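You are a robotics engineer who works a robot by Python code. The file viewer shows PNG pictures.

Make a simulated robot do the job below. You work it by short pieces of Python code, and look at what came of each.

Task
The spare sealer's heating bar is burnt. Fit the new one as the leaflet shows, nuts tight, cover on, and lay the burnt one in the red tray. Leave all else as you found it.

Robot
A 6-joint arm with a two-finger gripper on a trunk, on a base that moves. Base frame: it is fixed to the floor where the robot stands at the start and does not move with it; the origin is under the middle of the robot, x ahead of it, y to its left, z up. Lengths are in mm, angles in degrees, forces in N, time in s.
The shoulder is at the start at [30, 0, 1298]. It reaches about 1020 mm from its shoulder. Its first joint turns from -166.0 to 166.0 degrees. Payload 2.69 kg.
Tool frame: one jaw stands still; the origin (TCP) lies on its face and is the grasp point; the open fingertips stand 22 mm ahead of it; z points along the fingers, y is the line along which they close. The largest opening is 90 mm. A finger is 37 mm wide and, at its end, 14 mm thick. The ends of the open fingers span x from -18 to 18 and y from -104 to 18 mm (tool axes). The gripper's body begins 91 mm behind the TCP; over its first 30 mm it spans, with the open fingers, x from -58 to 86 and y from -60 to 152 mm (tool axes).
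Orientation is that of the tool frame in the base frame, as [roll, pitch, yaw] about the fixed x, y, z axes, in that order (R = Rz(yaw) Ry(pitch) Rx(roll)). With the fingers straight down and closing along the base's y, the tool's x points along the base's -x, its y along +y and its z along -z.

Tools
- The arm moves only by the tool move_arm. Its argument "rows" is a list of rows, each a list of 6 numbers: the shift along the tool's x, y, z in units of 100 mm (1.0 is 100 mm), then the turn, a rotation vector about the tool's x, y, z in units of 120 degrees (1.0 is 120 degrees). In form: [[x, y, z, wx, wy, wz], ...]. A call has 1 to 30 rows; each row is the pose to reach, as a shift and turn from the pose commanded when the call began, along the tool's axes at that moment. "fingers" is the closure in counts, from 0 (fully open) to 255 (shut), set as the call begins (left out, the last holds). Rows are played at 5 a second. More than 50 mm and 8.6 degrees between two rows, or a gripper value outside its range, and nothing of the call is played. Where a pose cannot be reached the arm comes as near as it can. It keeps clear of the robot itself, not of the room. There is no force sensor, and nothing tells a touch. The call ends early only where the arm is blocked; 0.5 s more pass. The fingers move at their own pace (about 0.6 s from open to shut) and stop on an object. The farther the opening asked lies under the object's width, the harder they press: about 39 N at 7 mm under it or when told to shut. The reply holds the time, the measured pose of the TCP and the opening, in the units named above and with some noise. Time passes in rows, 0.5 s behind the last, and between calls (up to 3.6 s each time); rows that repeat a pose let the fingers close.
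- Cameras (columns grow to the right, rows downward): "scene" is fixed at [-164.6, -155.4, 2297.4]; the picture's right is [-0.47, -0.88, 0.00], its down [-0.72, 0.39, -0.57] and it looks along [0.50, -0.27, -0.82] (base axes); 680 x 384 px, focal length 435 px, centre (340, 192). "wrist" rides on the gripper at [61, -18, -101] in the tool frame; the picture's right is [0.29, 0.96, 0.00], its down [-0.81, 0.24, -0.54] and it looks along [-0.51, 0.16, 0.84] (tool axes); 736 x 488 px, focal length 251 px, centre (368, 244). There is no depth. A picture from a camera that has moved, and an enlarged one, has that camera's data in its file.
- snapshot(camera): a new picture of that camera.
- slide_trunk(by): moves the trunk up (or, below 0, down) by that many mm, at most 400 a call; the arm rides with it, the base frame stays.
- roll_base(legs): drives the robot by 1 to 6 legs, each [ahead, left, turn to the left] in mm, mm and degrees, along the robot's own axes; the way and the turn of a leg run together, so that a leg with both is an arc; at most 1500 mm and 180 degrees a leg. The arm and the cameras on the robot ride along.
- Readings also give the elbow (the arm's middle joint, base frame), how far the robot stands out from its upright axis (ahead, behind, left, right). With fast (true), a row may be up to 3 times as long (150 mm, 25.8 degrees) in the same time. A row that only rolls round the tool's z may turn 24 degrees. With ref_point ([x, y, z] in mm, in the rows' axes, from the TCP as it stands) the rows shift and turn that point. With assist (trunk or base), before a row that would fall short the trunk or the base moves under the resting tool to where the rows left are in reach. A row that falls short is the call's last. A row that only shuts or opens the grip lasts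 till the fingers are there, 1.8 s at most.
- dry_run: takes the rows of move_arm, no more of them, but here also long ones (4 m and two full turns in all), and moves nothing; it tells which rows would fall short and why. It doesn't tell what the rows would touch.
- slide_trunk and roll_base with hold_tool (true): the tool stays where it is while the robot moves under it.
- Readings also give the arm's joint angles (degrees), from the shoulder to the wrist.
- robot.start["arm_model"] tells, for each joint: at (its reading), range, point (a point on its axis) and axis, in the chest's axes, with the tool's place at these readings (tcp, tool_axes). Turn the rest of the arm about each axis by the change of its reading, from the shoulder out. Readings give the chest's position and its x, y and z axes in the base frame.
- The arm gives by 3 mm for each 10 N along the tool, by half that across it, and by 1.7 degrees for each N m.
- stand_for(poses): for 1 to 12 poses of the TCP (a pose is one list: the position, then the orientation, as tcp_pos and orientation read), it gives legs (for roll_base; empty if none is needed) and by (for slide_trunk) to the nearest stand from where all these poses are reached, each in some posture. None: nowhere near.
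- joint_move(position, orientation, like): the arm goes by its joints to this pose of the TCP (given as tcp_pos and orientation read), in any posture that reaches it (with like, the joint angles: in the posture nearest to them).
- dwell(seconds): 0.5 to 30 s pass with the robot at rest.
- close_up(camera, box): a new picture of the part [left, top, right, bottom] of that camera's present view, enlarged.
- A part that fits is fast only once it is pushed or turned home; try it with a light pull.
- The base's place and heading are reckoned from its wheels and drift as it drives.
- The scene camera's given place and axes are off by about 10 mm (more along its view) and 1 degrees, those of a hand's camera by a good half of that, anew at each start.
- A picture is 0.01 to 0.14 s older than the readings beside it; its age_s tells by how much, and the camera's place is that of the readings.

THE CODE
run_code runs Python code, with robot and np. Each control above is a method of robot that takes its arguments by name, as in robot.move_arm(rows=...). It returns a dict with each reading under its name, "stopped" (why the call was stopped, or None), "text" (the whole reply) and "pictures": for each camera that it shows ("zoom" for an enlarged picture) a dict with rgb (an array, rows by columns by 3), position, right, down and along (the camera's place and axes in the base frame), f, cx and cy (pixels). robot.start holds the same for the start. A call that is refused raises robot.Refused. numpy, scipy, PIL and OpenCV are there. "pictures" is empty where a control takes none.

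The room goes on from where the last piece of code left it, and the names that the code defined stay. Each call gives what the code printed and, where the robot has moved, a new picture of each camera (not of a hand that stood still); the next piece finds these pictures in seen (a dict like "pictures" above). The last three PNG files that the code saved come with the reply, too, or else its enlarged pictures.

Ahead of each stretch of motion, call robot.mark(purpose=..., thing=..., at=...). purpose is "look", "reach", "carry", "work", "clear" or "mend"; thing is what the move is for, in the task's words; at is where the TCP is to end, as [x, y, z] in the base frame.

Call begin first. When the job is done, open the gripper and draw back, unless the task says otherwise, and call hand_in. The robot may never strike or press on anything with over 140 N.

Request:
begin()

```text
The code runs in /workdir/runs/start0.
time_s: 0.0
tcp_pos: [319.6, -357.4, 1115.9]
orientation: [179.9, -0.1, 180.0]
opening: 89.9
joint angles: [50.9, 26.3, 0.0, 119.8, 0.0, 33.9, -50.9]
elbow: [166.1, -166.9, 1644.8]
trunk travel left (down, up): [-367.0, 173.0]
robot x, y, heading: [3.2, 0.7, 0.2]
stands out: [404.0, 270.0, 270.0, 464.0]
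chest position: [1.9, -2.4, 1296.8]
chest axes: [[1.0, 0.0, -0.0019], [0.0, 1.0, 0.0019], [0.0019, -0.0019, 1.0]]
at 0 s; pictures: scene, wrist
```

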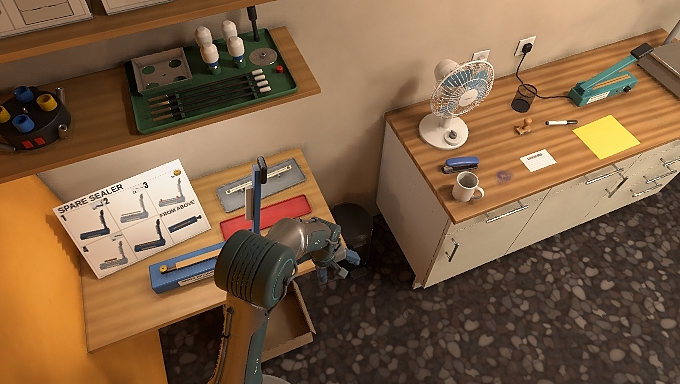

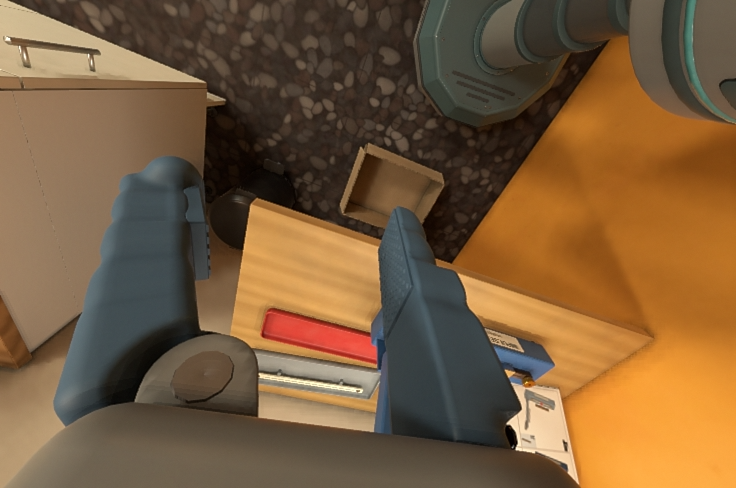

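```python
from PIL import Image
import json
print({k:v for k,v in robot.start.items() if k not in ('pictures',)})
for k,p in robot.start['pictures'].items():
    print(k,{a:b for a,b in p.items() if a!='rgb'})
def cu(cam,box,name):
    r=robot.close_up(camera=cam,box=box)
    p=r['pictures']['zoom']
    Image.fromarray(p['rgb']).save(name)
    print(name,p['rgb'].shape,{a:b for a,b in p.items() if a!='rgb'})
    return p
z1=cu('scene',[45,150,215,285],'a.png')
z2=cu('scene',[140,150,320,300],'b.png')
```

```text
{'stopped': None, 'text': 'time_s: 0.0\ntcp_pos: [319.6, -357.4, 1115.9]\norientation: [179.9, -0.1, 180.0]\nopening: 89.9\njoint angles: [50.9, 26.3, 0.0, 119.8, 0.0, 33.9, -50.9]\nelbow: [166.1, -166.9, 1644.8]\ntrunk travel left (down, up): [-367.0, 173.0]\nrobot x, y, heading: [3.2, 0.7, 0.2]\nstands out: [404.0, 270.0, 270.0, 464.0]\nchest position: [1.9, -2.4, 1296.8]\nchest axes: [[1.0, 0.0, -0.0019], [0.0, 1.0, 0.0019], [0.0019, -0.0019, 1.0]]', 'time_s': 0.0, 'tcp_pos': [319.6, -357.4, 1115.9], 'orientation': [179.9, -0.1, 180.0], 'opening': 89.9, 'joint angles': [50.9, 26.3, 0.0, 119.8, 0.0, 33.9, -50.9], 'elbow': [166.1, -166.9, 1644.8], 'trunk travel left (down, up)': [-367.0, 173.0], 'robot x, y, heading': [3.2, 0.7, 0.2], 'stands out': [404.0, 270.0, 270.0, 464.0], 'chest position': [1.9, -2.4, 1296.8], 'chest axes': [[1.0, 0.0, -0.0019], [0.0, 1.0, 0.0019], [0.0019, -0.0019, 1.0]], 'arm_model': {'at': [50.92, 26.29, 0.0, 119.77, 0.01, 33.86, -50.93], 'range': [[-164.0, 164.0], [-84.0, 118.0], [0.0, 0.0], [2.0, 147.0], [-164.0, 164.0], [-115.0, 115.0], [-172.0, 172.0]], 'point': [[27.9, 2.1, -172.4], [27.5, 2.4, 0.7], [61.3, -39.2, 110.0], [162.4, -163.9, 347.4], [225.4, -241.4, 270.4], [315.5, -352.1, 59.5], [315.7, -352.3, -10.5]], 'axis': [[0.0019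, -0.0019, -1.0], [0.7763, 0.6304, 0.0003], [0.0, 0.0, 0.0], [0.7763, 0.6304, 0.0003], [0.3535, -0.435, -0.8281], [0.7763, 0.6303, 0.0004], [0.0028, -0.0029, -1.0]], 'slides': [False, False, False, False, False, False, False], 'tcp': [316.1, -352.8, -178.5], 'tool_axes': [[-1.0, -0.0001, -0.0028], [-0.0001, 1.0, -0.0029], [0.0028, -0.0029, -1.0]]}}
scene {'position': array([-164.6, -155.4, 2297.4]), 'right': array([-0.4709, -0.8822,  0.    ]), 'down': array([-0.7237,  0.3864, -0.5718]), 'along': array([ 0.5044, -0.2693, -0.8204]), 'f': 435.4, 'cx': 340.0, 'cy': 192.0, 'age_s': 0.038}
wrist {'position': array([ 257.5, -375.8, 1216.3]), 'right': array([-0.2874,  0.9578,  0.0022]), 'down': array([0.8083, 0.2412, 0.5372]), 'along': array([ 0.514 ,  0.1562, -0.8434]), 'f': 250.8, 'cx': 368.0, 'cy': 244.0, 'age_s': 0.044}
a.png (384, 680, 3) {'position': array([-164.6, -155.4, 2297.4]), 'right': array([-0.4709, -0.8822,  0.    ]), 'down': array([-0.7237,  0.3864, -0.5718]), 'along': array([ 0.5044, -0.2693, -0.8204]), 'f': 1238.3, 'cx': 937.3, 'cy': 119.5, 'age_s': 0.038}
b.png (384, 680, 3) {'position': array([-164.6, -155.4, 2297.4]), 'right': array([-0.4709, -0.8822,  0.    ]), 'down': array([-0.7237,  0.3864, -0.5718]), 'along': array([ 0.5044, -0.2693, -0.8204]), 'f': 1114.5, 'cx': 621.6, 'cy': 107.5, 'age_s': 0.038}
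at 0 s; pictures: a.png, b.png
```

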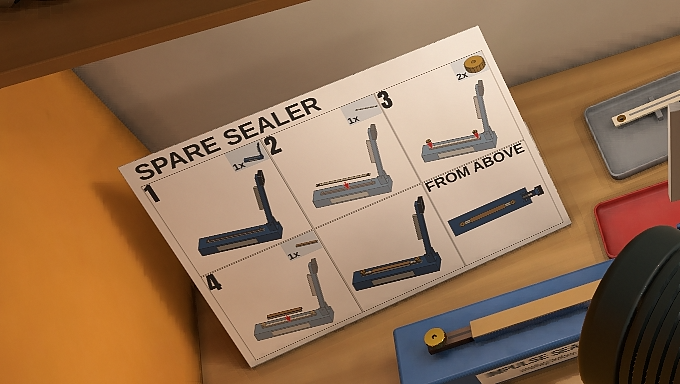

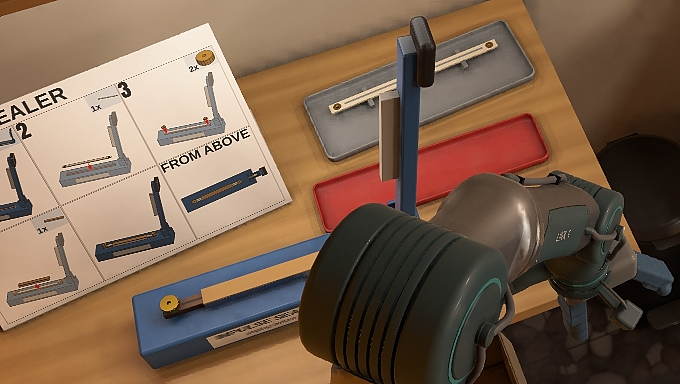

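```python
z1=cu('scene',[75,185,150,235],'a.png')
z2=cu('scene',[125,160,210,235],'b.png')
z3=cu('scene',[90,220,180,280],'c.png')
```

```text
a.png (384, 680, 3) {'position': array([-164.6, -155.4, 2297.4]), 'right': array([-0.4709, -0.8822,  0.    ]), 'down': array([-0.7237,  0.3864, -0.5718]), 'along': array([ 0.5044, -0.2693, -0.8204]), 'f': 3343.5, 'cx': 2087.2, 'cy': 53.8, 'age_s': 0.038}
b.png (384, 680, 3) {'position': array([-164.6, -155.4, 2297.4]), 'right': array([-0.4709, -0.8822,  0.    ]), 'down': array([-0.7237,  0.3864, -0.5718]), 'along': array([ 0.5044, -0.2693, -0.8204]), 'f': 2229.0, 'cx': 1223.2, 'cy': 163.8, 'age_s': 0.038}
c.png (384, 680, 3) {'position': array([-164.6, -155.4, 2297.4]), 'right': array([-0.4709, -0.8822,  0.    ]), 'down': array([-0.7237,  0.3864, -0.5718]), 'along': array([ 0.5044, -0.2693, -0.8204]), 'f': 2786.3, 'cx': 1652.0, 'cy': -179.2, 'age_s': 0.038}
at 0 s; pictures: a.png, b.png, c.png
```

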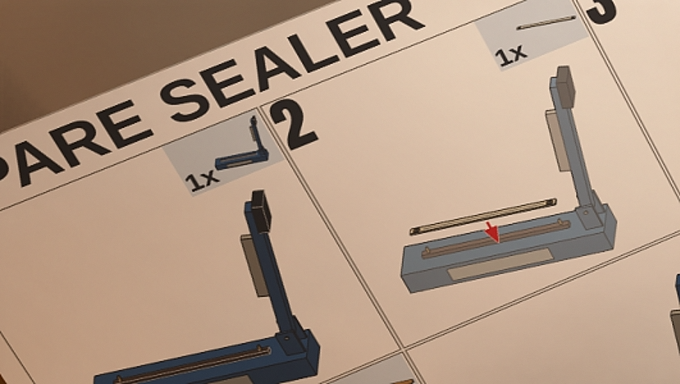

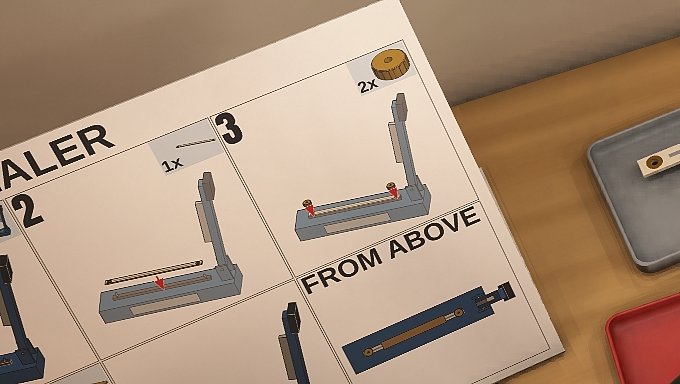

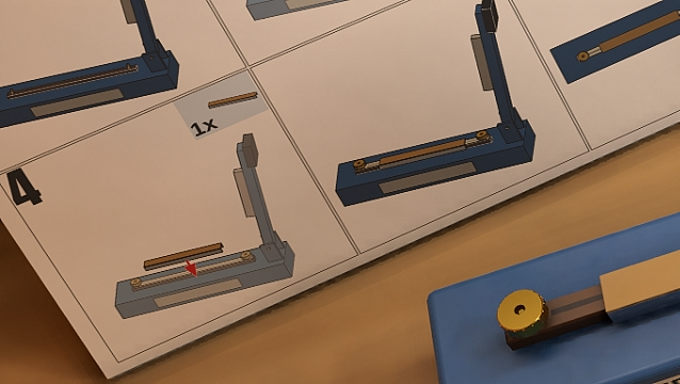

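```python
z1=cu('scene',[145,240,235,295],'a.png')
z2=cu('scene',[210,155,310,215],'b.png')
z3=cu('wrist',[230,290,410,410],'c.png')
```

```text
a.png (384, 680, 3) {'position': array([-164.6, -155.4, 2297.4]), 'right': array([-0.4709, -0.8822,  0.    ]), 'down': array([-0.7237,  0.3864, -0.5718]), 'along': array([ 0.5044, -0.2693, -0.8204]), 'f': 3039.6, 'cx': 1387.3, 'cy': -335.1, 'age_s': 0.038}
b.png (384, 680, 3) {'position': array([-164.6, -155.4, 2297.4]), 'right': array([-0.4709, -0.8822,  0.    ]), 'down': array([-0.7237,  0.3864, -0.5718]), 'along': array([ 0.5044, -0.2693, -0.8204]), 'f': 2786.3, 'cx': 852.0, 'cy': 236.8, 'age_s': 0.038}
c.png (488, 736, 3) {'position': array([ 257.5, -375.8, 1216.3]), 'right': array([-0.2874,  0.9578,  0.0022]), 'down': array([0.8083, 0.2412, 0.5372]), 'along': array([ 0.514 ,  0.1562, -0.8434]), 'f': 1019.8, 'cx': 563.2, 'cy': -187.1, 'age_s': 0.044}
at 0 s; pictures: a.png, b.png, c.png
```

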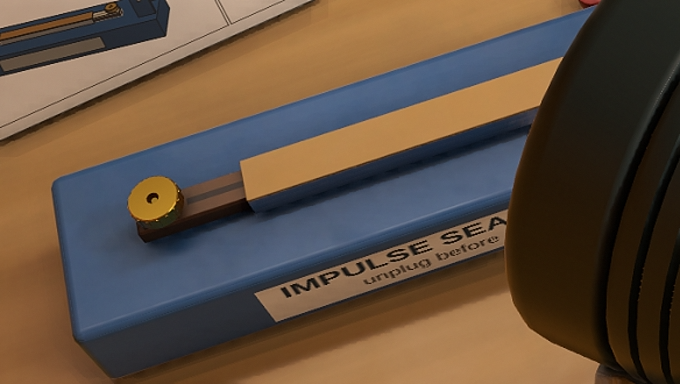

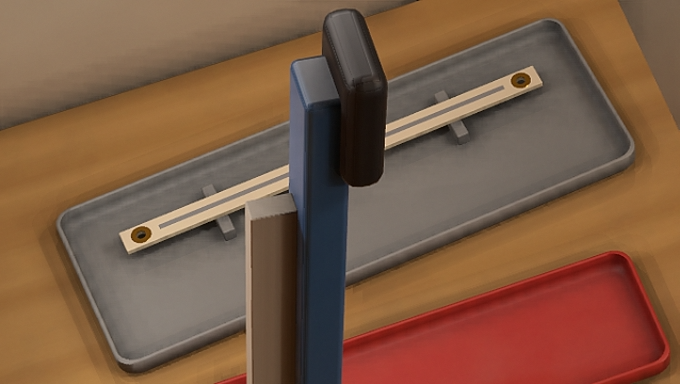

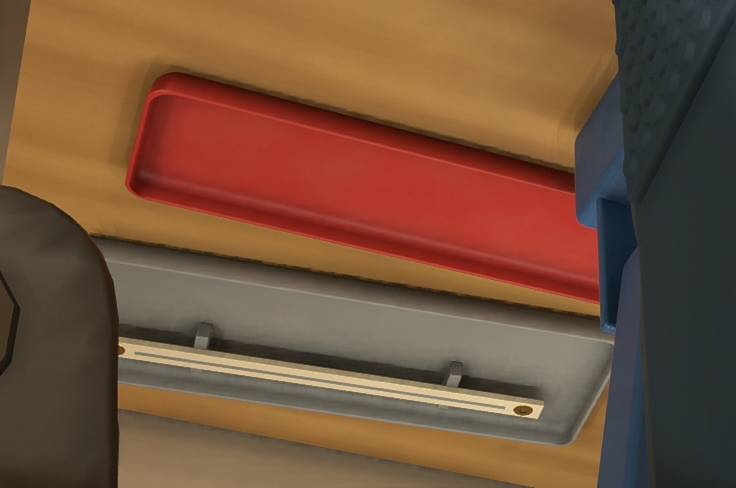

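```python
def ray(p,u,v):
    d=np.array(p['along'])+np.array(p['right'])*(u-p['cx'])/p['f']+np.array(p['down'])*(v-p['cy'])/p['f']
    return np.array(p['position'],float),d/np.linalg.norm(d)
def tri(obs):
    A=np.zeros((3,3));b=np.zeros(3);rs=[]
    for p,u,v in obs:
        o,d=ray(p,u,v);M=np.eye(3)-np.outer(d,d);A+=M;b+=M@o;rs.append((o,M))
    x=np.linalg.solve(A,b)
    return x.round(1),[round(float(np.linalg.norm(M@(x-o))),1) for o,M in rs]
def onz(p,u,v,z):
    o,d=ray(p,u,v);return (o+d*(z-o[2])/d[2]).round(1)
def proj(p,X):
    q=np.array(X,float)-p['position'];a=q@p['along']
    return np.array([p['cx']+p['f']*(q@p['right'])/a,p['cy']+p['f']*(q@p['down'])/a]).round(1)
sA,sB,wC=z1,z2,z3
print('eyeL',tri([(sB,141,234),(wC,523,410)]))
print('eyeR',tri([(sB,521,79),(wC,120,350)]))
print('restL',tri([(sB,228,236),(wC,455,368)]))
print('restR',tri([(sB,461,139),(wC,205,329)]))
print('red far right corner',tri([(sB,627,254),(wC,130,192)]))
wD=cu('wrist',[470,310,590,420],'a.png')
S0=robot.start['pictures']['scene'];W0=robot.start['pictures']['wrist']
sE=cu('scene',[220,180,360,300],'b.png')
sF=cu('scene',[60,230,260,360],'c.png')
```

```text
eyeL (array([ 906.5, -220.3,  880.6]), [14.0, 14.0])
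eyeR (array([ 921.6, -475.4,  870. ]), [17.1, 17.1])
restL (array([ 889.5, -268.7,  869.4]), [13.1, 13.1])
restR (array([ 900.5, -426.2,  861.4]), [14.5, 14.5])
red far right corner (array([ 765.3, -478.3,  870.1]), [15.6, 15.6])
a.png (488, 736, 3) {'position': array([ 257.5, -375.8, 1216.3]), 'right': array([-0.2874,  0.9578,  0.0022]), 'down': array([0.8083, 0.2412, 0.5372]), 'along': array([ 0.514 ,  0.1562, -0.8434]), 'f': 1112.6, 'cx': -350.7, 'cy': -292.8, 'age_s': 0.044}
b.png (384, 680, 3) {'position': array([-164.6, -155.4, 2297.4]), 'right': array([-0.4709, -0.8822,  0.    ]), 'down': array([-0.7237,  0.3864, -0.5718]), 'along': array([ 0.5044, -0.2693, -0.8204]), 'f': 1393.1, 'cx': 500.0, 'cy': 38.4, 'age_s': 0.038}
c.png (384, 680, 3) {'position': array([-164.6, -155.4, 2297.4]), 'right': array([-0.4709, -0.8822,  0.    ]), 'down': array([-0.7237,  0.3864, -0.5718]), 'along': array([ 0.5044, -0.2693, -0.8204]), 'f': 1286.0, 'cx': 871.7, 'cy': -112.2, 'age_s': 0.038}
at 0 s; pictures: a.png, b.png, c.png
```

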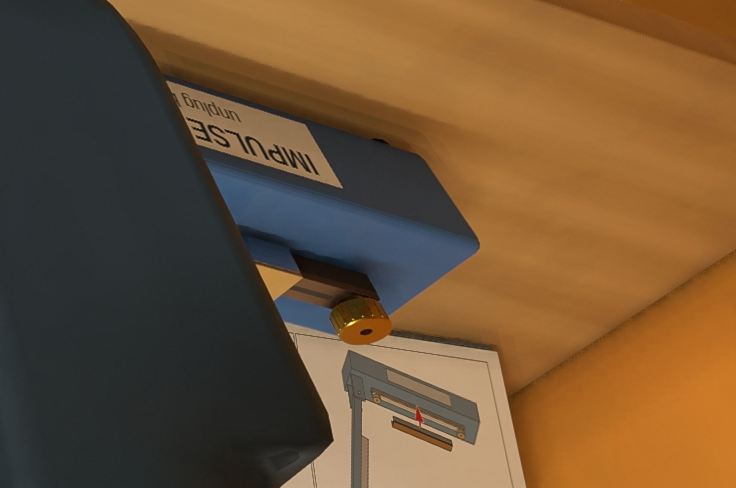

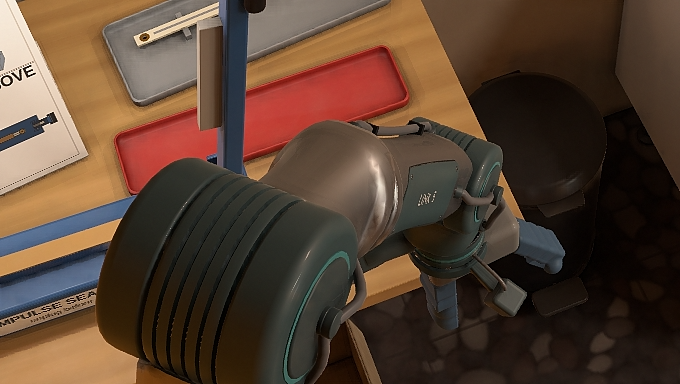

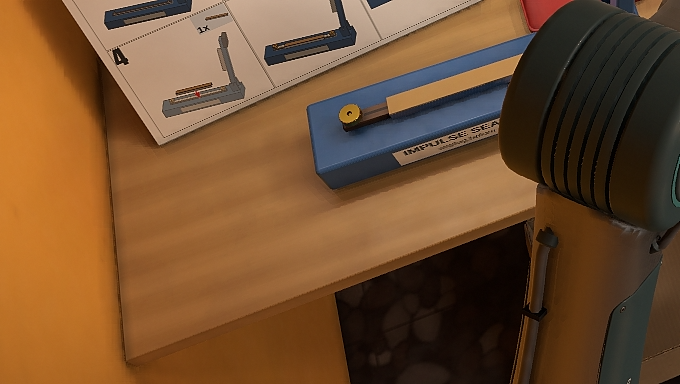

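```python
print('nutL',tri([(sA,153,199),(wD,366,332)]))
print('body corner top front-left',tri([(sA,74,337),(wD,478,243)]))
print('desk front-left',tri([(sF,127,362),(W0,654,337)]))
for z in (850,860):
  print(z,'desk corners by wrist',onz(W0,654,337,z),onz(W0,254,200,z))
  print('scene',onz(sF,127,362,z),onz(S0,299,147,z),onz(sF,100,60,z))
  print('red',[onz(sE,*q,z+12) for q in [(113,135),(385,45),(410,103),(130,195)]])
  print('grey',[onz(sB,*q,z+10) for q in [(55,213),(557,15),(638,160),(125,375)]])
print('cover', [onz(sA,*q,935) for q in [(241,160),(246,200),(555,60),(541,104)]])
print('cover', [onz(sE,*q,935) for q in [(0,254),(0,276),(120,219),(112,241)]])
m=robot.start['arm_model']
print(proj(W0,[319.6,-357.4,1115.9]))
```

```text
nutL (array([658.8,  77.7, 948. ]), [9.0, 9.0])
body corner top front-left (array([624.5, 134.8, 916.3]), [9.3, 9.3])
desk front-left (array([540.1, 381.4, 855.7]), [7.8, 7.8])
850 desk corners by wrist [534.9 387.9 850. ] [ 453.7 -501.3  850. ]
scene [551.5 383.6 850. ] [1020.9 -585.4  850. ] [948.9 347.8 850. ]
red [array([ 811.8, -151.1,  862. ]), array([ 776.8, -494.8,  862. ]), array([ 685. , -484.9,  862. ]), array([ 724.7, -141.7,  862. ])]
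grey [array([ 972.7, -191.1,  860. ]), array([ 970.4, -538.7,  860. ]), array([ 836.7, -534.5,  860. ]), array([ 836.9, -189.2,  860. ])]
860 desk corners by wrist [527.3 367.1 860. ] [ 448.4 -497.8  860. ]
scene [546.6 379.9 860. ] [1012.7 -582.4  860. ] [941.2 344.3 860. ]
red [array([ 805. , -151.1,  872. ]), array([ 770.3, -492.5,  872. ]), array([ 679.1, -482.6,  872. ]), array([ 718.5, -141.8,  872. ])]
grey [array([ 964.8, -190.9,  870. ]), array([ 962.5, -536.1,  870. ]), array([ 829.7, -531.8,  870. ]), array([ 829.9, -189. ,  870. ])]
cover [array([676.7,  33. , 935. ]), array([654.6,  36.8, 935. ]), array([ 656.6, -121.2,  935. ]), array([ 636.5, -106.9,  935. ])]
cover [array([676.9,   5.2, 935. ]), array([651.7,  12.7, 935. ]), array([ 656.4, -122.8,  935. ]), array([ 635. , -106.2,  935. ])]
[367.1 245.5]
at 0 s; pictures: none, as the robot has not moved
```

```python
sG=cu('scene',[200,260,380,384],'a.png')
wH=cu('wrist',[320,40,520,260],'b.png')
sI=cu('scene',[155,190,215,245],'c.png')
def onplane(p,u,v,P,n):
    o,d=ray(p,u,v);n=np.array(n,float);return (o+d*((np.array(P)-o)@n)/(d@n)).round(1)
P=onz(sA,153,199,948);n=[np.cos(np.radians(-7.5)),np.sin(np.radians(-7.5)),0]
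print('nut by scene',P)
for nm,q in dict(top=(310,62),handle_top=(343,12),handle_bot=(362,184),padtop=(250,203),).items():
    print(nm,onplane(sB,*q,P,n))
for nm,q in dict(padbot=(200,129),armlow=(220,165),armlowR=(243,165)).items():
    print(nm,onplane(sE,*q,P,n))
nw=[np.cos(np.radians(-5.3)),np.sin(np.radians(-5.3)),0]
Pw=onz(S0,299,147,855)
b=onplane(S0,286,27,Pw,nw);print('shelf back',b,'front',onz(S0,320,90,b[2]),onz(S0,0,178,b[2]))
```

```text
a.png (384, 680, 3) {'position': array([-164.6, -155.4, 2297.4]), 'right': array([-0.4709, -0.8822,  0.    ]), 'down': array([-0.7237,  0.3864, -0.5718]), 'along': array([ 0.5044, -0.2693, -0.8204]), 'f': 1348.2, 'cx': 494.8, 'cy': -210.6, 'age_s': 0.038}
b.png (488, 736, 3) {'position': array([ 257.5, -375.8, 1216.3]), 'right': array([-0.2874,  0.9578,  0.0022]), 'down': array([0.8083, 0.2412, 0.5372]), 'along': array([ 0.514 ,  0.1562, -0.8434]), 'f': 556.3, 'cx': 252.7, 'cy': 452.5, 'age_s': 0.044}
c.png (384, 680, 3) {'position': array([-164.6, -155.4, 2297.4]), 'right': array([-0.4709, -0.8822,  0.    ]), 'down': array([-0.7237,  0.3864, -0.5718]), 'along': array([ 0.5044, -0.2693, -0.8204]), 'f': 3039.6, 'cx': 1422.2, 'cy': 14.0, 'age_s': 0.038}
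nut by scene [668.4  74.4 948. ]
top [ 618.5 -304.3 1339.5]
handle_top [ 616.1 -323.  1365.8]
handle_bot [ 617.3 -313.5 1244. ]
padtop [ 624.1 -262.3 1254.1]
padbot [ 628.  -232.3 1080.8]
armlow [ 627.  -239.8 1002.4]
armlowR [ 624.  -262.6  988.2]
shelf back [1016.5 -587.6 1445.6] front [ 698.5 -551.6 1445.6] [ 786.4  277.1 1445.6]
at 0 s; pictures: a.png, b.png, c.png
```

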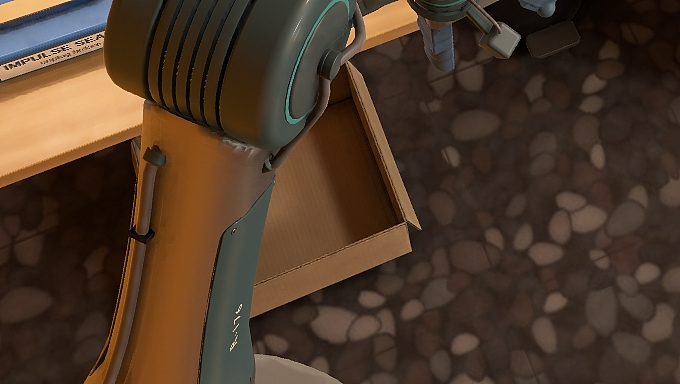

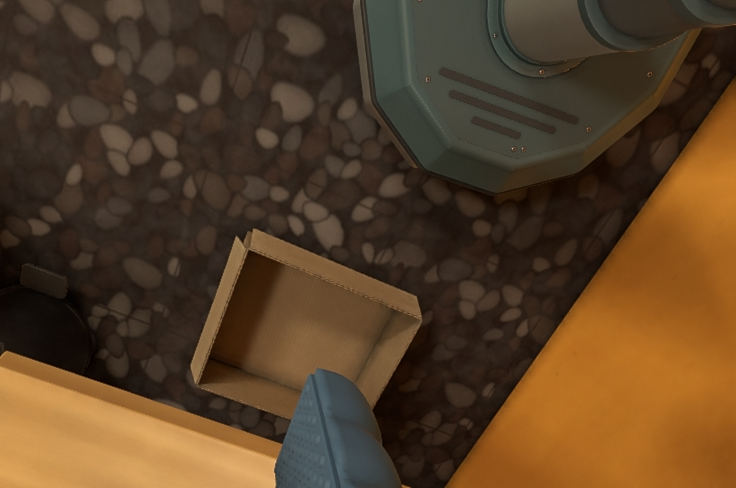

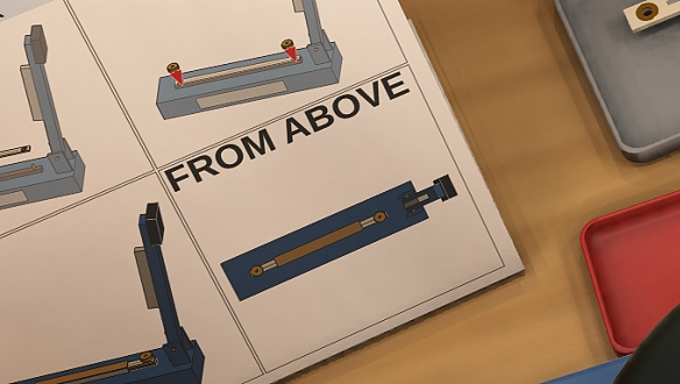

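```python
print('box corner',tri([(sG,407,222),(wH,248,247)]), tri([(sG,349,64),(wH,198,384)]))
for z in (150,200,250):
    print(z,[onz(wH,*q,z) for q in [(253,230),(417,297),(421,321),(192,372),(236,237)]])
print('wall foot',onz(wH,445,488,0),onz(wH,736,78,0))
print('base',onz(wH,493,192,100),onz(wH,420,168,100),onz(wH,365,105,100))
from scipy.spatial.transform import Rotation as Ro
def Rm(rpy): return Ro.from_euler('xyz',rpy,degrees=True).as_matrix()
def rpy(R): return Ro.from_matrix(R).as_euler('xyz',degrees=True).round(2)
def Rdown(yaw): # tool x points along base heading yaw, fingers down
    return Rm([180,0,yaw])
print(Rdown(82.5).round(3))
for pos in ([645,-45,940],[659,78,945],[628,-175,945],[755,-290,880],[905,-320,880]):
    r=robot.stand_for(poses=[pos+[180,0,82.5]])
    print(pos,r['text'])
```

```text
box corner (array([ 444. , -327.2,  298.2]), [6.2, 6.2]) (array([ 660.5, -347.6,  394.9]), [3.1, 3.1])
150 [array([ 449.5, -315.1,  150. ]), array([475.7,  23.3, 150. ]), array([517. ,  51.9, 150. ]), array([ 753.3, -356.4,  150. ]), array([ 469.9, -341.3,  150. ])]
200 [array([ 440.5, -317.9,  200. ]), array([465.5,   4.6, 200. ]), array([504.8,  31.8, 200. ]), array([ 730. , -357.3,  200. ]), array([ 460. , -342.9,  200. ])]
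250 [array([ 431.5, -320.8,  250. ]), array([455.2, -14.1, 250. ]), array([492.7,  11.8, 250. ]), array([ 706.8, -358.2,  250. ]), array([ 450. , -344.5,  250. ])]
wall foot [959.  380.6   0. ] [-25.4 459.2   0. ]
base [269.1  90.5 100. ] [271.7 -55.2 100. ] [ 211.2 -187.4  100. ]
[[ 0.131  0.991  0.   ]
 [ 0.991 -0.131 -0.   ]
 [ 0.     0.    -1.   ]]
[645, -45, 940] legs: []
by: 0.0
[659, 78, 945] legs: [[75.0, 0.0, 0.0]]
by: 0.0
[628, -175, 945] legs: []
by: 0.0
[755, -290, 880] legs: [[150.0, -150.0, 0.0]]
by: 0.0
[905, -320, 880] legs: [[225.0, -525.0, 0.0]]
by: -100.0
at 0 s; pictures: scene, wrist
```

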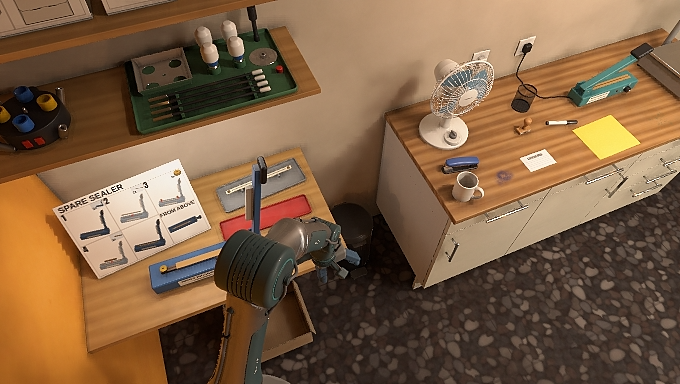

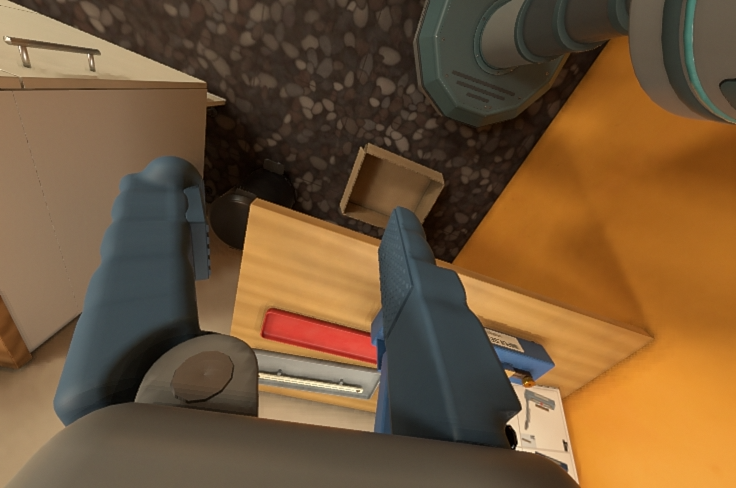

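```python
from scipy.interpolate import CubicSpline, PchipInterpolator
from scipy.spatial.transform import Slerp
ST=dict(p=np.array([319.6,-357.4,1115.9]),R=Rm([180,0,180]),f=0,last=robot.start)
LOG=[]
def plan(wps,v=42,w=7.6,ease=True,p0=None,R0=None,corner=25):
    """wps: list of (pos,R); rounded corners, eased timing -> list of poses"""
    P=[ST['p'] if p0 is None else np.array(p0,float)]+[np.array(a,float) for a,b in wps]
    Rs=[ST['R'] if R0 is None else R0]+[b for a,b in wps]
    rot=Ro.from_matrix(np.array(Rs))
    c=[0]
    for i in range(1,len(P)):
        d=np.linalg.norm(P[i]-P[i-1])/v; a=np.degrees((rot[i-1].inv()*rot[i]).magnitude())/w
        c.append(c[-1]+max(d,a,1e-3))
    c=np.array(c);T=c[-1];sl=Slerp(c,rot);P=np.array(P)
    def pos(s):
        for i in range(1,len(P)-1):
            l0=np.linalg.norm(P[i]-P[i-1]);l1=np.linalg.norm(P[i+1]-P[i])
            if l0<1e-6 or l1<1e-6: continue
            r=min(corner,l0/2,l1/2)
            a=c[i]-(c[i]-c[i-1])*r/l0;b=c[i]+(c[i+1]-c[i])*r/l1
            if a<s<b:
                t=(s-a)/(b-a);A=P[i]+(P[i-1]-P[i])*r/l0;B=P[i]+(P[i+1]-P[i])*r/l1
                t=(0.5*(s-a)/(c[i]-a)) if s<c[i] else 0.5+0.5*(s-c[i])/(b-c[i])
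                return (1-t)**2*A+2*t*(1-t)*P[i]+t*t*B
        return np.array([np.interp(s,c,P[:,k]) for k in range(3)])
    n=int(np.ceil(T+(1.0 if ease else 0)));n=max(n,1)
    wt=np.ones(n)
    if ease and n>=3: wt[0]=wt[-1]=0.5
    s=np.cumsum(wt)/wt.sum()*T;s[-1]=T
    return [(pos(x),sl(min(x,T)).as_matrix()) for x in s]
def torows(poses):
    p0,R0=ST['p'],ST['R']
    return [list(map(float,np.r_[R0.T@(p-p0)/100,np.degrees(Ro.from_matrix(R0.T@R).as_rotvec())/120])) for p,R in poses]
def report(r):
    e=np.array(r['tcp_pos'])-ST['p'];er=np.degrees(Ro.from_matrix(Rm(r['orientation'])@ST['R'].T).as_rotvec())
    print('t',r['time_s'],'tcp',r['tcp_pos'],r['orientation'],'open',r['opening'],'err',e.round(1),er.round(2),'j',r['joint angles'],'stopped',r['stopped'])
def play(poses,fingers=None,**kw):
    rows=torows(poses)
    if fingers is not None: kw['fingers']=int(fingers);ST['f']=int(fingers)
    r=robot.move_arm(rows=rows,**kw)
    ST['p'],ST['R']=np.array(poses[-1][0],float),poses[-1][1]
    ST['last']=r;LOG.append(r);report(r)
    if r['stopped']: print(r['text'])
    return r
def go(wps,fingers=None,**kw): return play(plan(wps,**kw),fingers)
def dry(poses): print(robot.dry_run(rows=torows(poses))['text'])
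ps=plan([([420,-130,1116],Rdown(128)),([560,-20,1110],Rdown(95))],corner=80)
print(len(ps));dry(ps)
robot.mark(purpose='reach',thing='cover of the spare sealer',at=[560,-20,1110])
r1=play(ps)
```

```text
13
every row is in reach
t 3.8 tcp [559.2, -18.4, 1111.9] [179.9, 0.1, 95.0] open 89.9 err [-0.8  1.6  1.9] [-0.09 -0.11  0.  ] j [2.0, 33.4, 0.0, 107.0, -0.1, 39.3, 83.0] stopped None
at 4 s; pictures: scene, wrist
```

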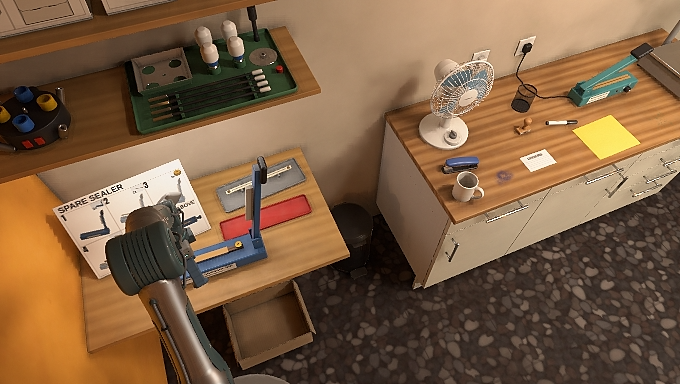

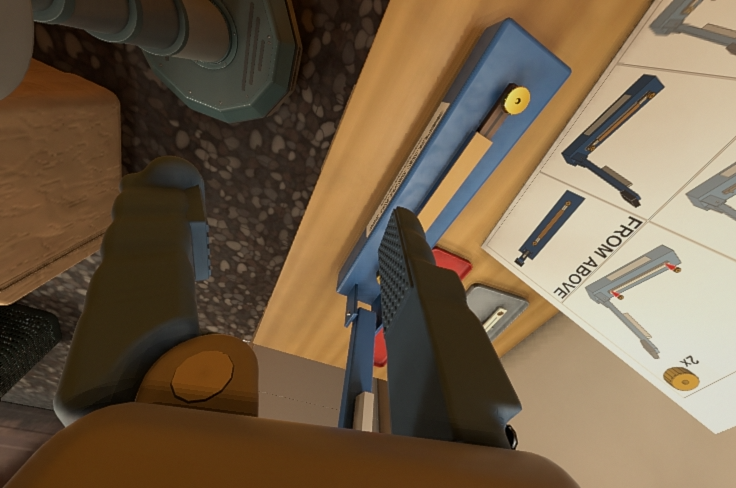

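```python
W1=seen['wrist'];S1=seen['scene']
w1a=cu('wrist',[440,10,590,170],'a.png')
s1a=cu('scene',[190,215,290,285],'b.png')
w1b=cu('wrist',[320,180,500,340],'c.png')
```

```text
a.png (488, 736, 3) {'position': array([ 534. ,   39.2, 1212. ]), 'right': array([0.9287, 0.3708, 0.0037]), 'down': array([ 0.3109, -0.7839,  0.5374]), 'along': array([ 0.2022, -0.498 , -0.8433]), 'f': 764.9, 'cx': -80.3, 'cy': 713.7, 'age_s': 0.028}
b.png (384, 680, 3) {'position': array([-164.6, -155.4, 2297.4]), 'right': array([-0.4709, -0.8822,  0.    ]), 'down': array([-0.7237,  0.3864, -0.5718]), 'along': array([ 0.5044, -0.2693, -0.8204]), 'f': 2388.2, 'cx': 888.6, 'cy': -126.2, 'age_s': 0.022}
c.png (488, 736, 3) {'position': array([ 534. ,   39.2, 1212. ]), 'right': array([0.9287, 0.3708, 0.0037]), 'down': array([ 0.3109, -0.7839,  0.5374]), 'along': array([ 0.2022, -0.498 , -0.8433]), 'f': 764.9, 'cx': 239.9, 'cy': 195.2, 'age_s': 0.028}
at 4 s; pictures: a.png, b.png, c.png
```

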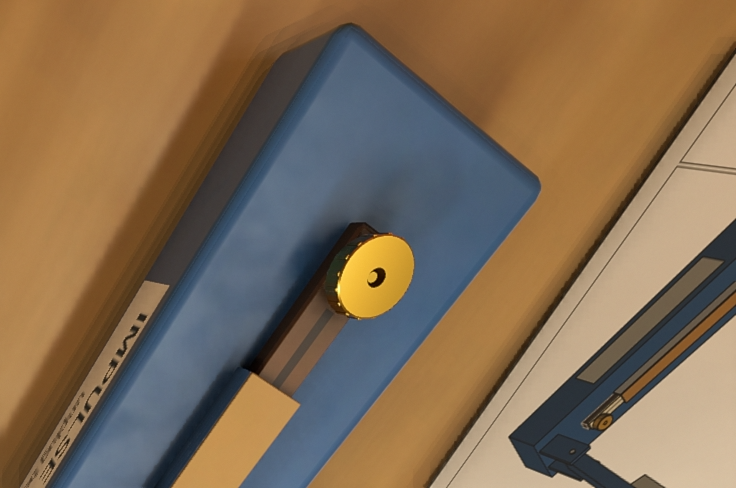

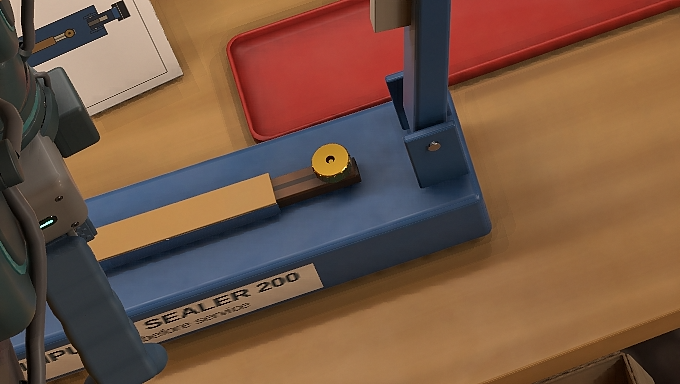

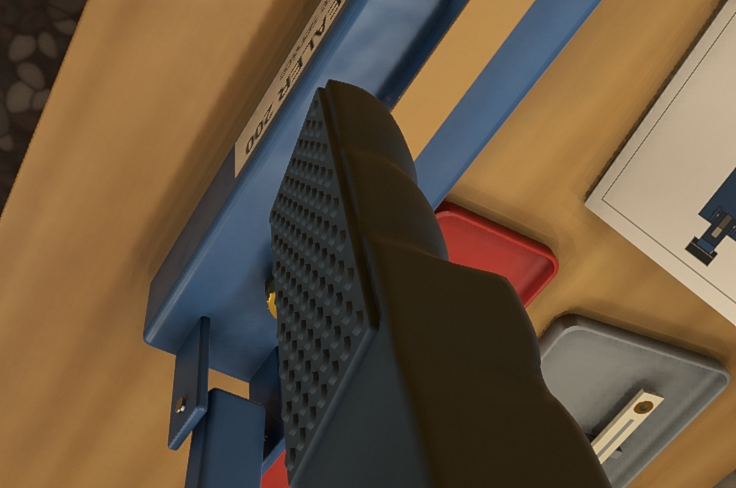

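```python
_=cu('wrist',[550,60,690,220],'a.png')
_=cu('wrist',[500,180,600,280],'b.png')
_=cu('wrist',[570,230,720,400],'c.png')
```

```text
a.png (488, 736, 3) {'position': array([ 534. ,   39.2, 1212. ]), 'right': array([0.9287, 0.3708, 0.0037]), 'down': array([ 0.3109, -0.7839,  0.5374]), 'along': array([ 0.2022, -0.498 , -0.8433]), 'f': 764.9, 'cx': -386.4, 'cy': 561.2, 'age_s': 0.028}
b.png (488, 736, 3) {'position': array([ 534. ,   39.2, 1212. ]), 'right': array([0.9287, 0.3708, 0.0037]), 'down': array([ 0.3109, -0.7839,  0.5374]), 'along': array([ 0.2022, -0.498 , -0.8433]), 'f': 1223.8, 'cx': -520.2, 'cy': 312.3, 'age_s': 0.028}
c.png (488, 736, 3) {'position': array([ 534. ,   39.2, 1212. ]), 'right': array([0.9287, 0.3708, 0.0037]), 'down': array([ 0.3109, -0.7839,  0.5374]), 'along': array([ 0.2022, -0.498 , -0.8433]), 'f': 719.9, 'cx': -320.4, 'cy': 40.2, 'age_s': 0.028}
at 4 s; pictures: a.png, b.png, c.png
```

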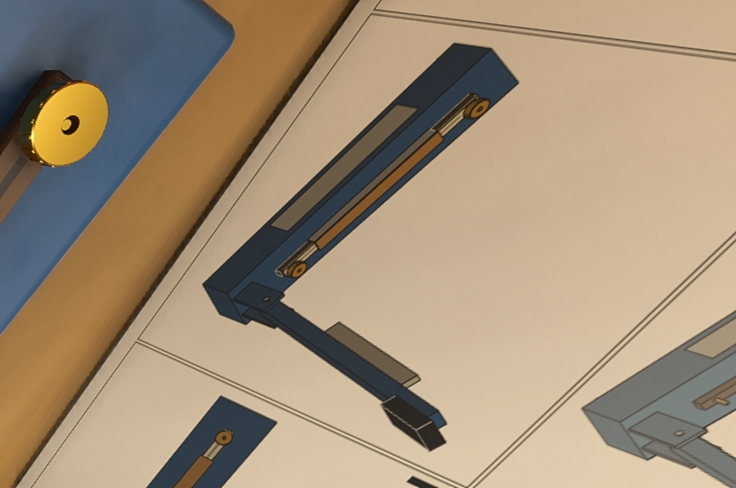

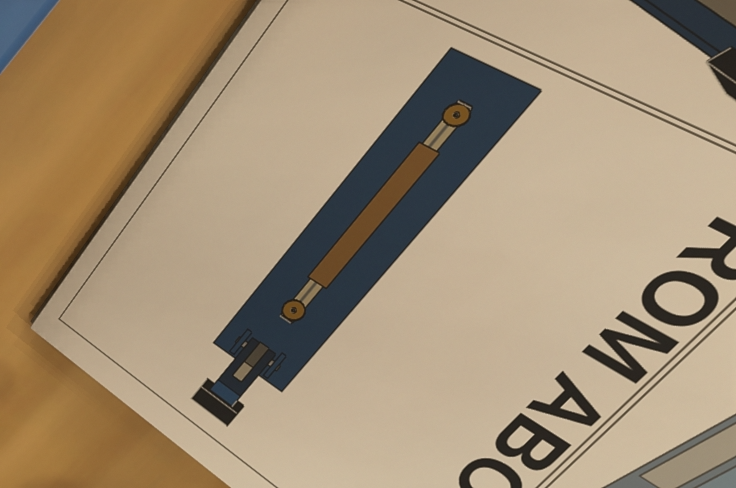

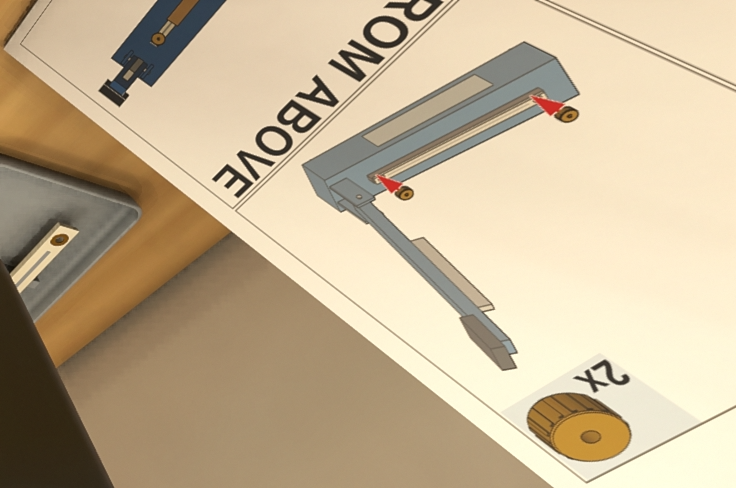

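```python
print('nutL',tri([(w1a,376,277),(wD,366,332)]), tri([(w1a,376,277),(sA,153,199)]))
print('cover L far',tri([(w1a,300,404),(sA,241,160)]))
print('cover L near',tri([(w1a,251,373),(wD,303,277)]),tri([(w1a,251,373),(sA,246,200)]))
print('eyeL',tri([(w1b,645,407),(wC,523,410)]))
print('body corner',tri([(w1a,350,26),(wD,478,243)]))
for z in (940,948): print(z,'nuts by scene',onz(sA,153,199,z),onz(s1a,330,159,z))
print('cover by scene',[onz(sA,*q,935) for q in [(241,160),(246,200)]],[onz(s1a,*q,935) for q in [(269,173),(276,202)]])
```

```text
nutL (array([661.7,  82.5, 944.1]), [7.6, 7.6]) (array([664.7,  75.6, 953.5]), [2.1, 2.1])
cover L far (array([692.4,  38.6, 905.2]), [2.8, 2.8])
cover L near (array([647.2,  46. , 932.5]), [7.7, 7.7]) (array([660.8,  40.5, 921.6]), [2.4, 2.4])
eyeL (array([ 906.7, -208.7,  876.5]), [3.8, 3.8])
body corner (array([627.4, 137.9, 910.8]), [8.9, 8.9])
940 nuts by scene [673.3  75.8 940. ] [ 642.1 -181.1  940. ]
948 nuts by scene [668.4  74.4 948. ] [ 637.3 -180.9  948. ]
cover by scene [array([676.7,  33. , 935. ]), array([654.6,  36.8, 935. ])] [array([ 653.9, -143.2,  935. ]), array([ 632.2, -140.1,  935. ])]
at 4 s; pictures: none, as the robot has not moved
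```

```python
print('leaflet BR',tri([(w1b,586,203),(s1a,183,76)]),'TR',tri([(W1,716,433),(S1,179,159)]))
robot.mark(purpose='reach',thing='cover of the spare sealer',at=[662,-45,1030])
r2=go([([650,-40,1075],Rdown(84)),([662,-45,1030],Rdown(83))],fingers=128)
```

```text
leaflet BR (array([ 818.3, -114.7,  831.4]), [0.4, 0.4]) TR (array([ 967.6, -109.2, 1101.1]), [4.2, 4.2])
t 5.3 tcp [660.8, -43.6, 1031.7] [-180.0, 0.0, 83.1] open 45.2 err [-1.2  1.4  1.7] [0.  0.  0.1] j [4.0, 51.8, 0.0, 84.9, 0.1, 43.2, 92.9] stopped None
at 5 s; pictures: scene, wrist
```

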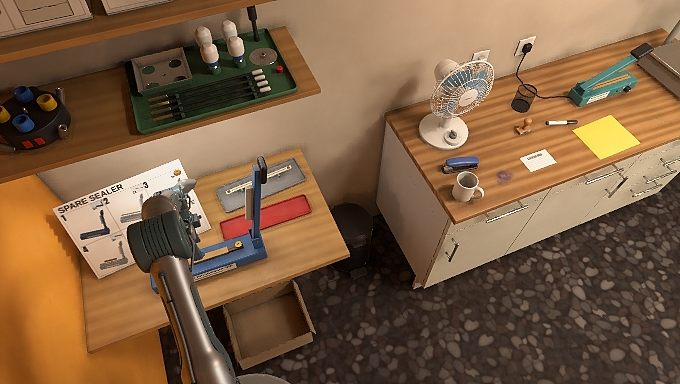

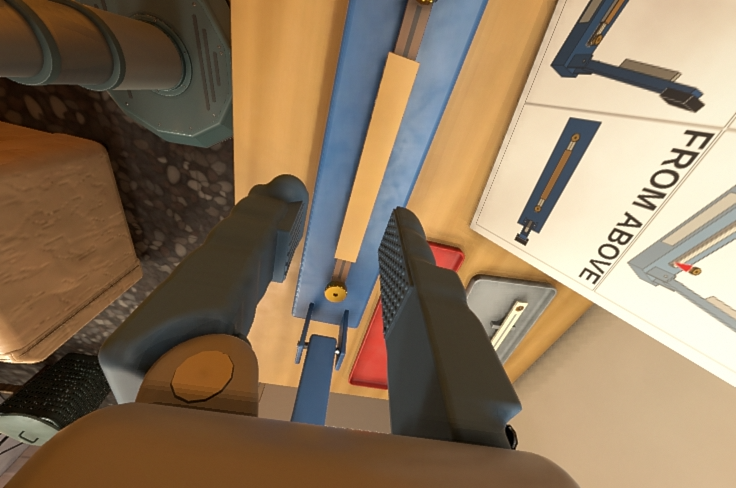

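```python
W2=seen['wrist']
w2a=cu('wrist',[350,0,470,100],'a.png')
w2b=cu('wrist',[280,240,400,380],'b.png')
w2c=cu('wrist',[430,210,570,350],'c.png')
```

```text
a.png (488, 736, 3) {'position': array([ 648.3,   18.9, 1132.5]), 'right': array([ 0.9852,  0.1718, -0.0016]), 'down': array([ 0.146 , -0.832 ,  0.5351]), 'along': array([ 0.0907, -0.5274, -0.8448]), 'f': 1223.8, 'cx': 163.0, 'cy': 1190.7, 'age_s': 0.015}
b.png (488, 736, 3) {'position': array([ 648.3,   18.9, 1132.5]), 'right': array([ 0.9852,  0.1718, -0.0016]), 'down': array([ 0.146 , -0.832 ,  0.5351]), 'along': array([ 0.0907, -0.5274, -0.8448]), 'f': 874.2, 'cx': 465.6, 'cy': 13.9, 'age_s': 0.015}
c.png (488, 736, 3) {'position': array([ 648.3,   18.9, 1132.5]), 'right': array([ 0.9852,  0.1718, -0.0016]), 'down': array([ 0.146 , -0.832 ,  0.5351]), 'along': array([ 0.0907, -0.5274, -0.8448]), 'f': 874.2, 'cx': -92.1, 'cy': 118.5, 'age_s': 0.015}
at 5 s; pictures: a.png, b.png, c.png
```

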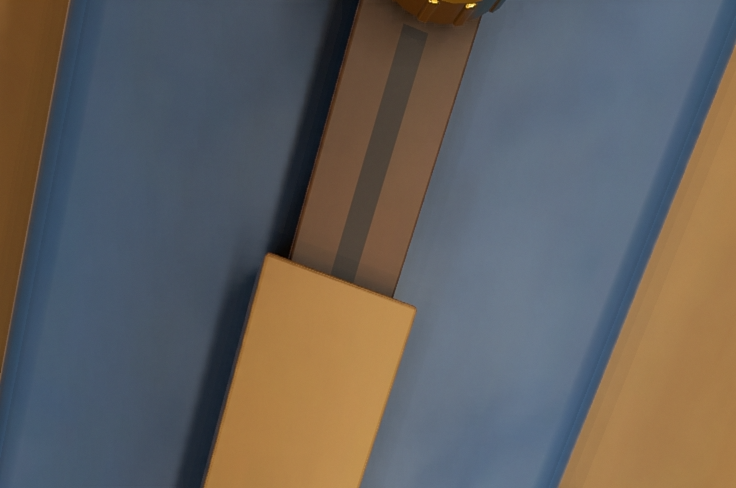

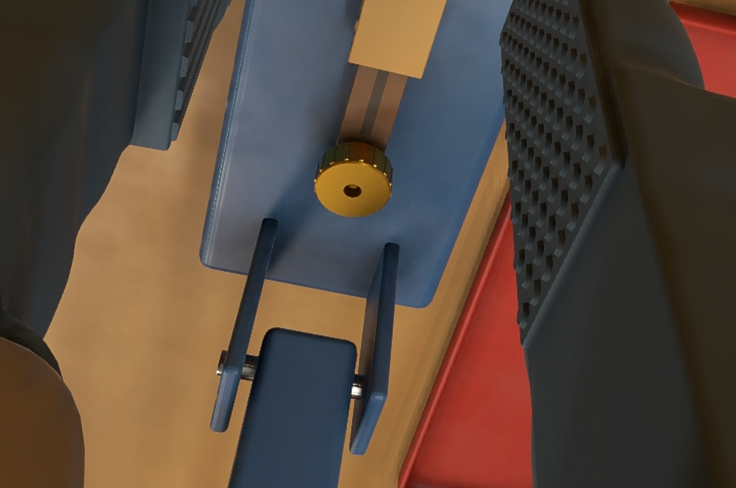

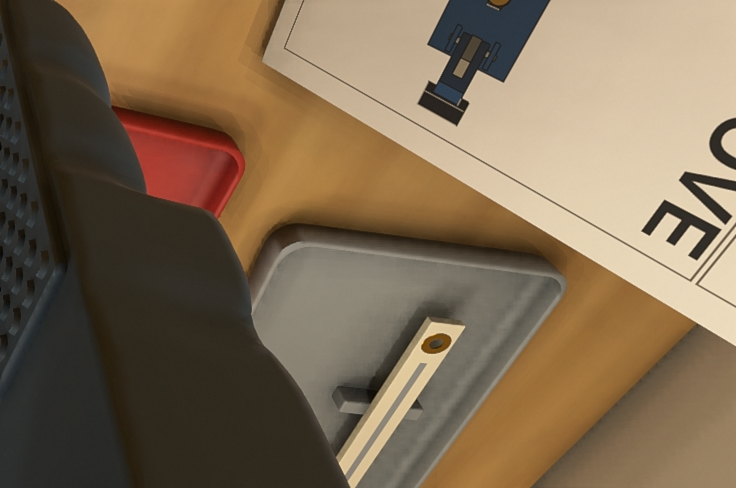

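```python
w2d=cu('wrist',[230,160,450,350],'a.png')
s2a=cu('scene',[140,165,230,270],'b.png')
w2e=cu('wrist',[500,90,620,260],'c.png')
```

```text
a.png (488, 736, 3) {'position': array([ 648.3,   18.9, 1132.5]), 'right': array([ 0.9852,  0.1718, -0.0016]), 'down': array([ 0.146 , -0.832 ,  0.5351]), 'along': array([ 0.0907, -0.5274, -0.8448]), 'f': 644.1, 'cx': 439.9, 'cy': 215.7, 'age_s': 0.015}
b.png (384, 680, 3) {'position': array([-164.6, -155.4, 2297.4]), 'right': array([-0.4709, -0.8822,  0.    ]), 'down': array([-0.7237,  0.3864, -0.5718]), 'along': array([ 0.5044, -0.2693, -0.8204]), 'f': 1592.2, 'cx': 906.9, 'cy': 98.7, 'age_s': 0.043}
c.png (488, 736, 3) {'position': array([ 648.3,   18.9, 1132.5]), 'right': array([ 0.9852,  0.1718, -0.0016]), 'down': array([ 0.146 , -0.832 ,  0.5351]), 'along': array([ 0.0907, -0.5274, -0.8448]), 'f': 719.9, 'cx': -183.2, 'cy': 442.1, 'age_s': 0.015}
at 5 s; pictures: a.png, b.png, c.png
```

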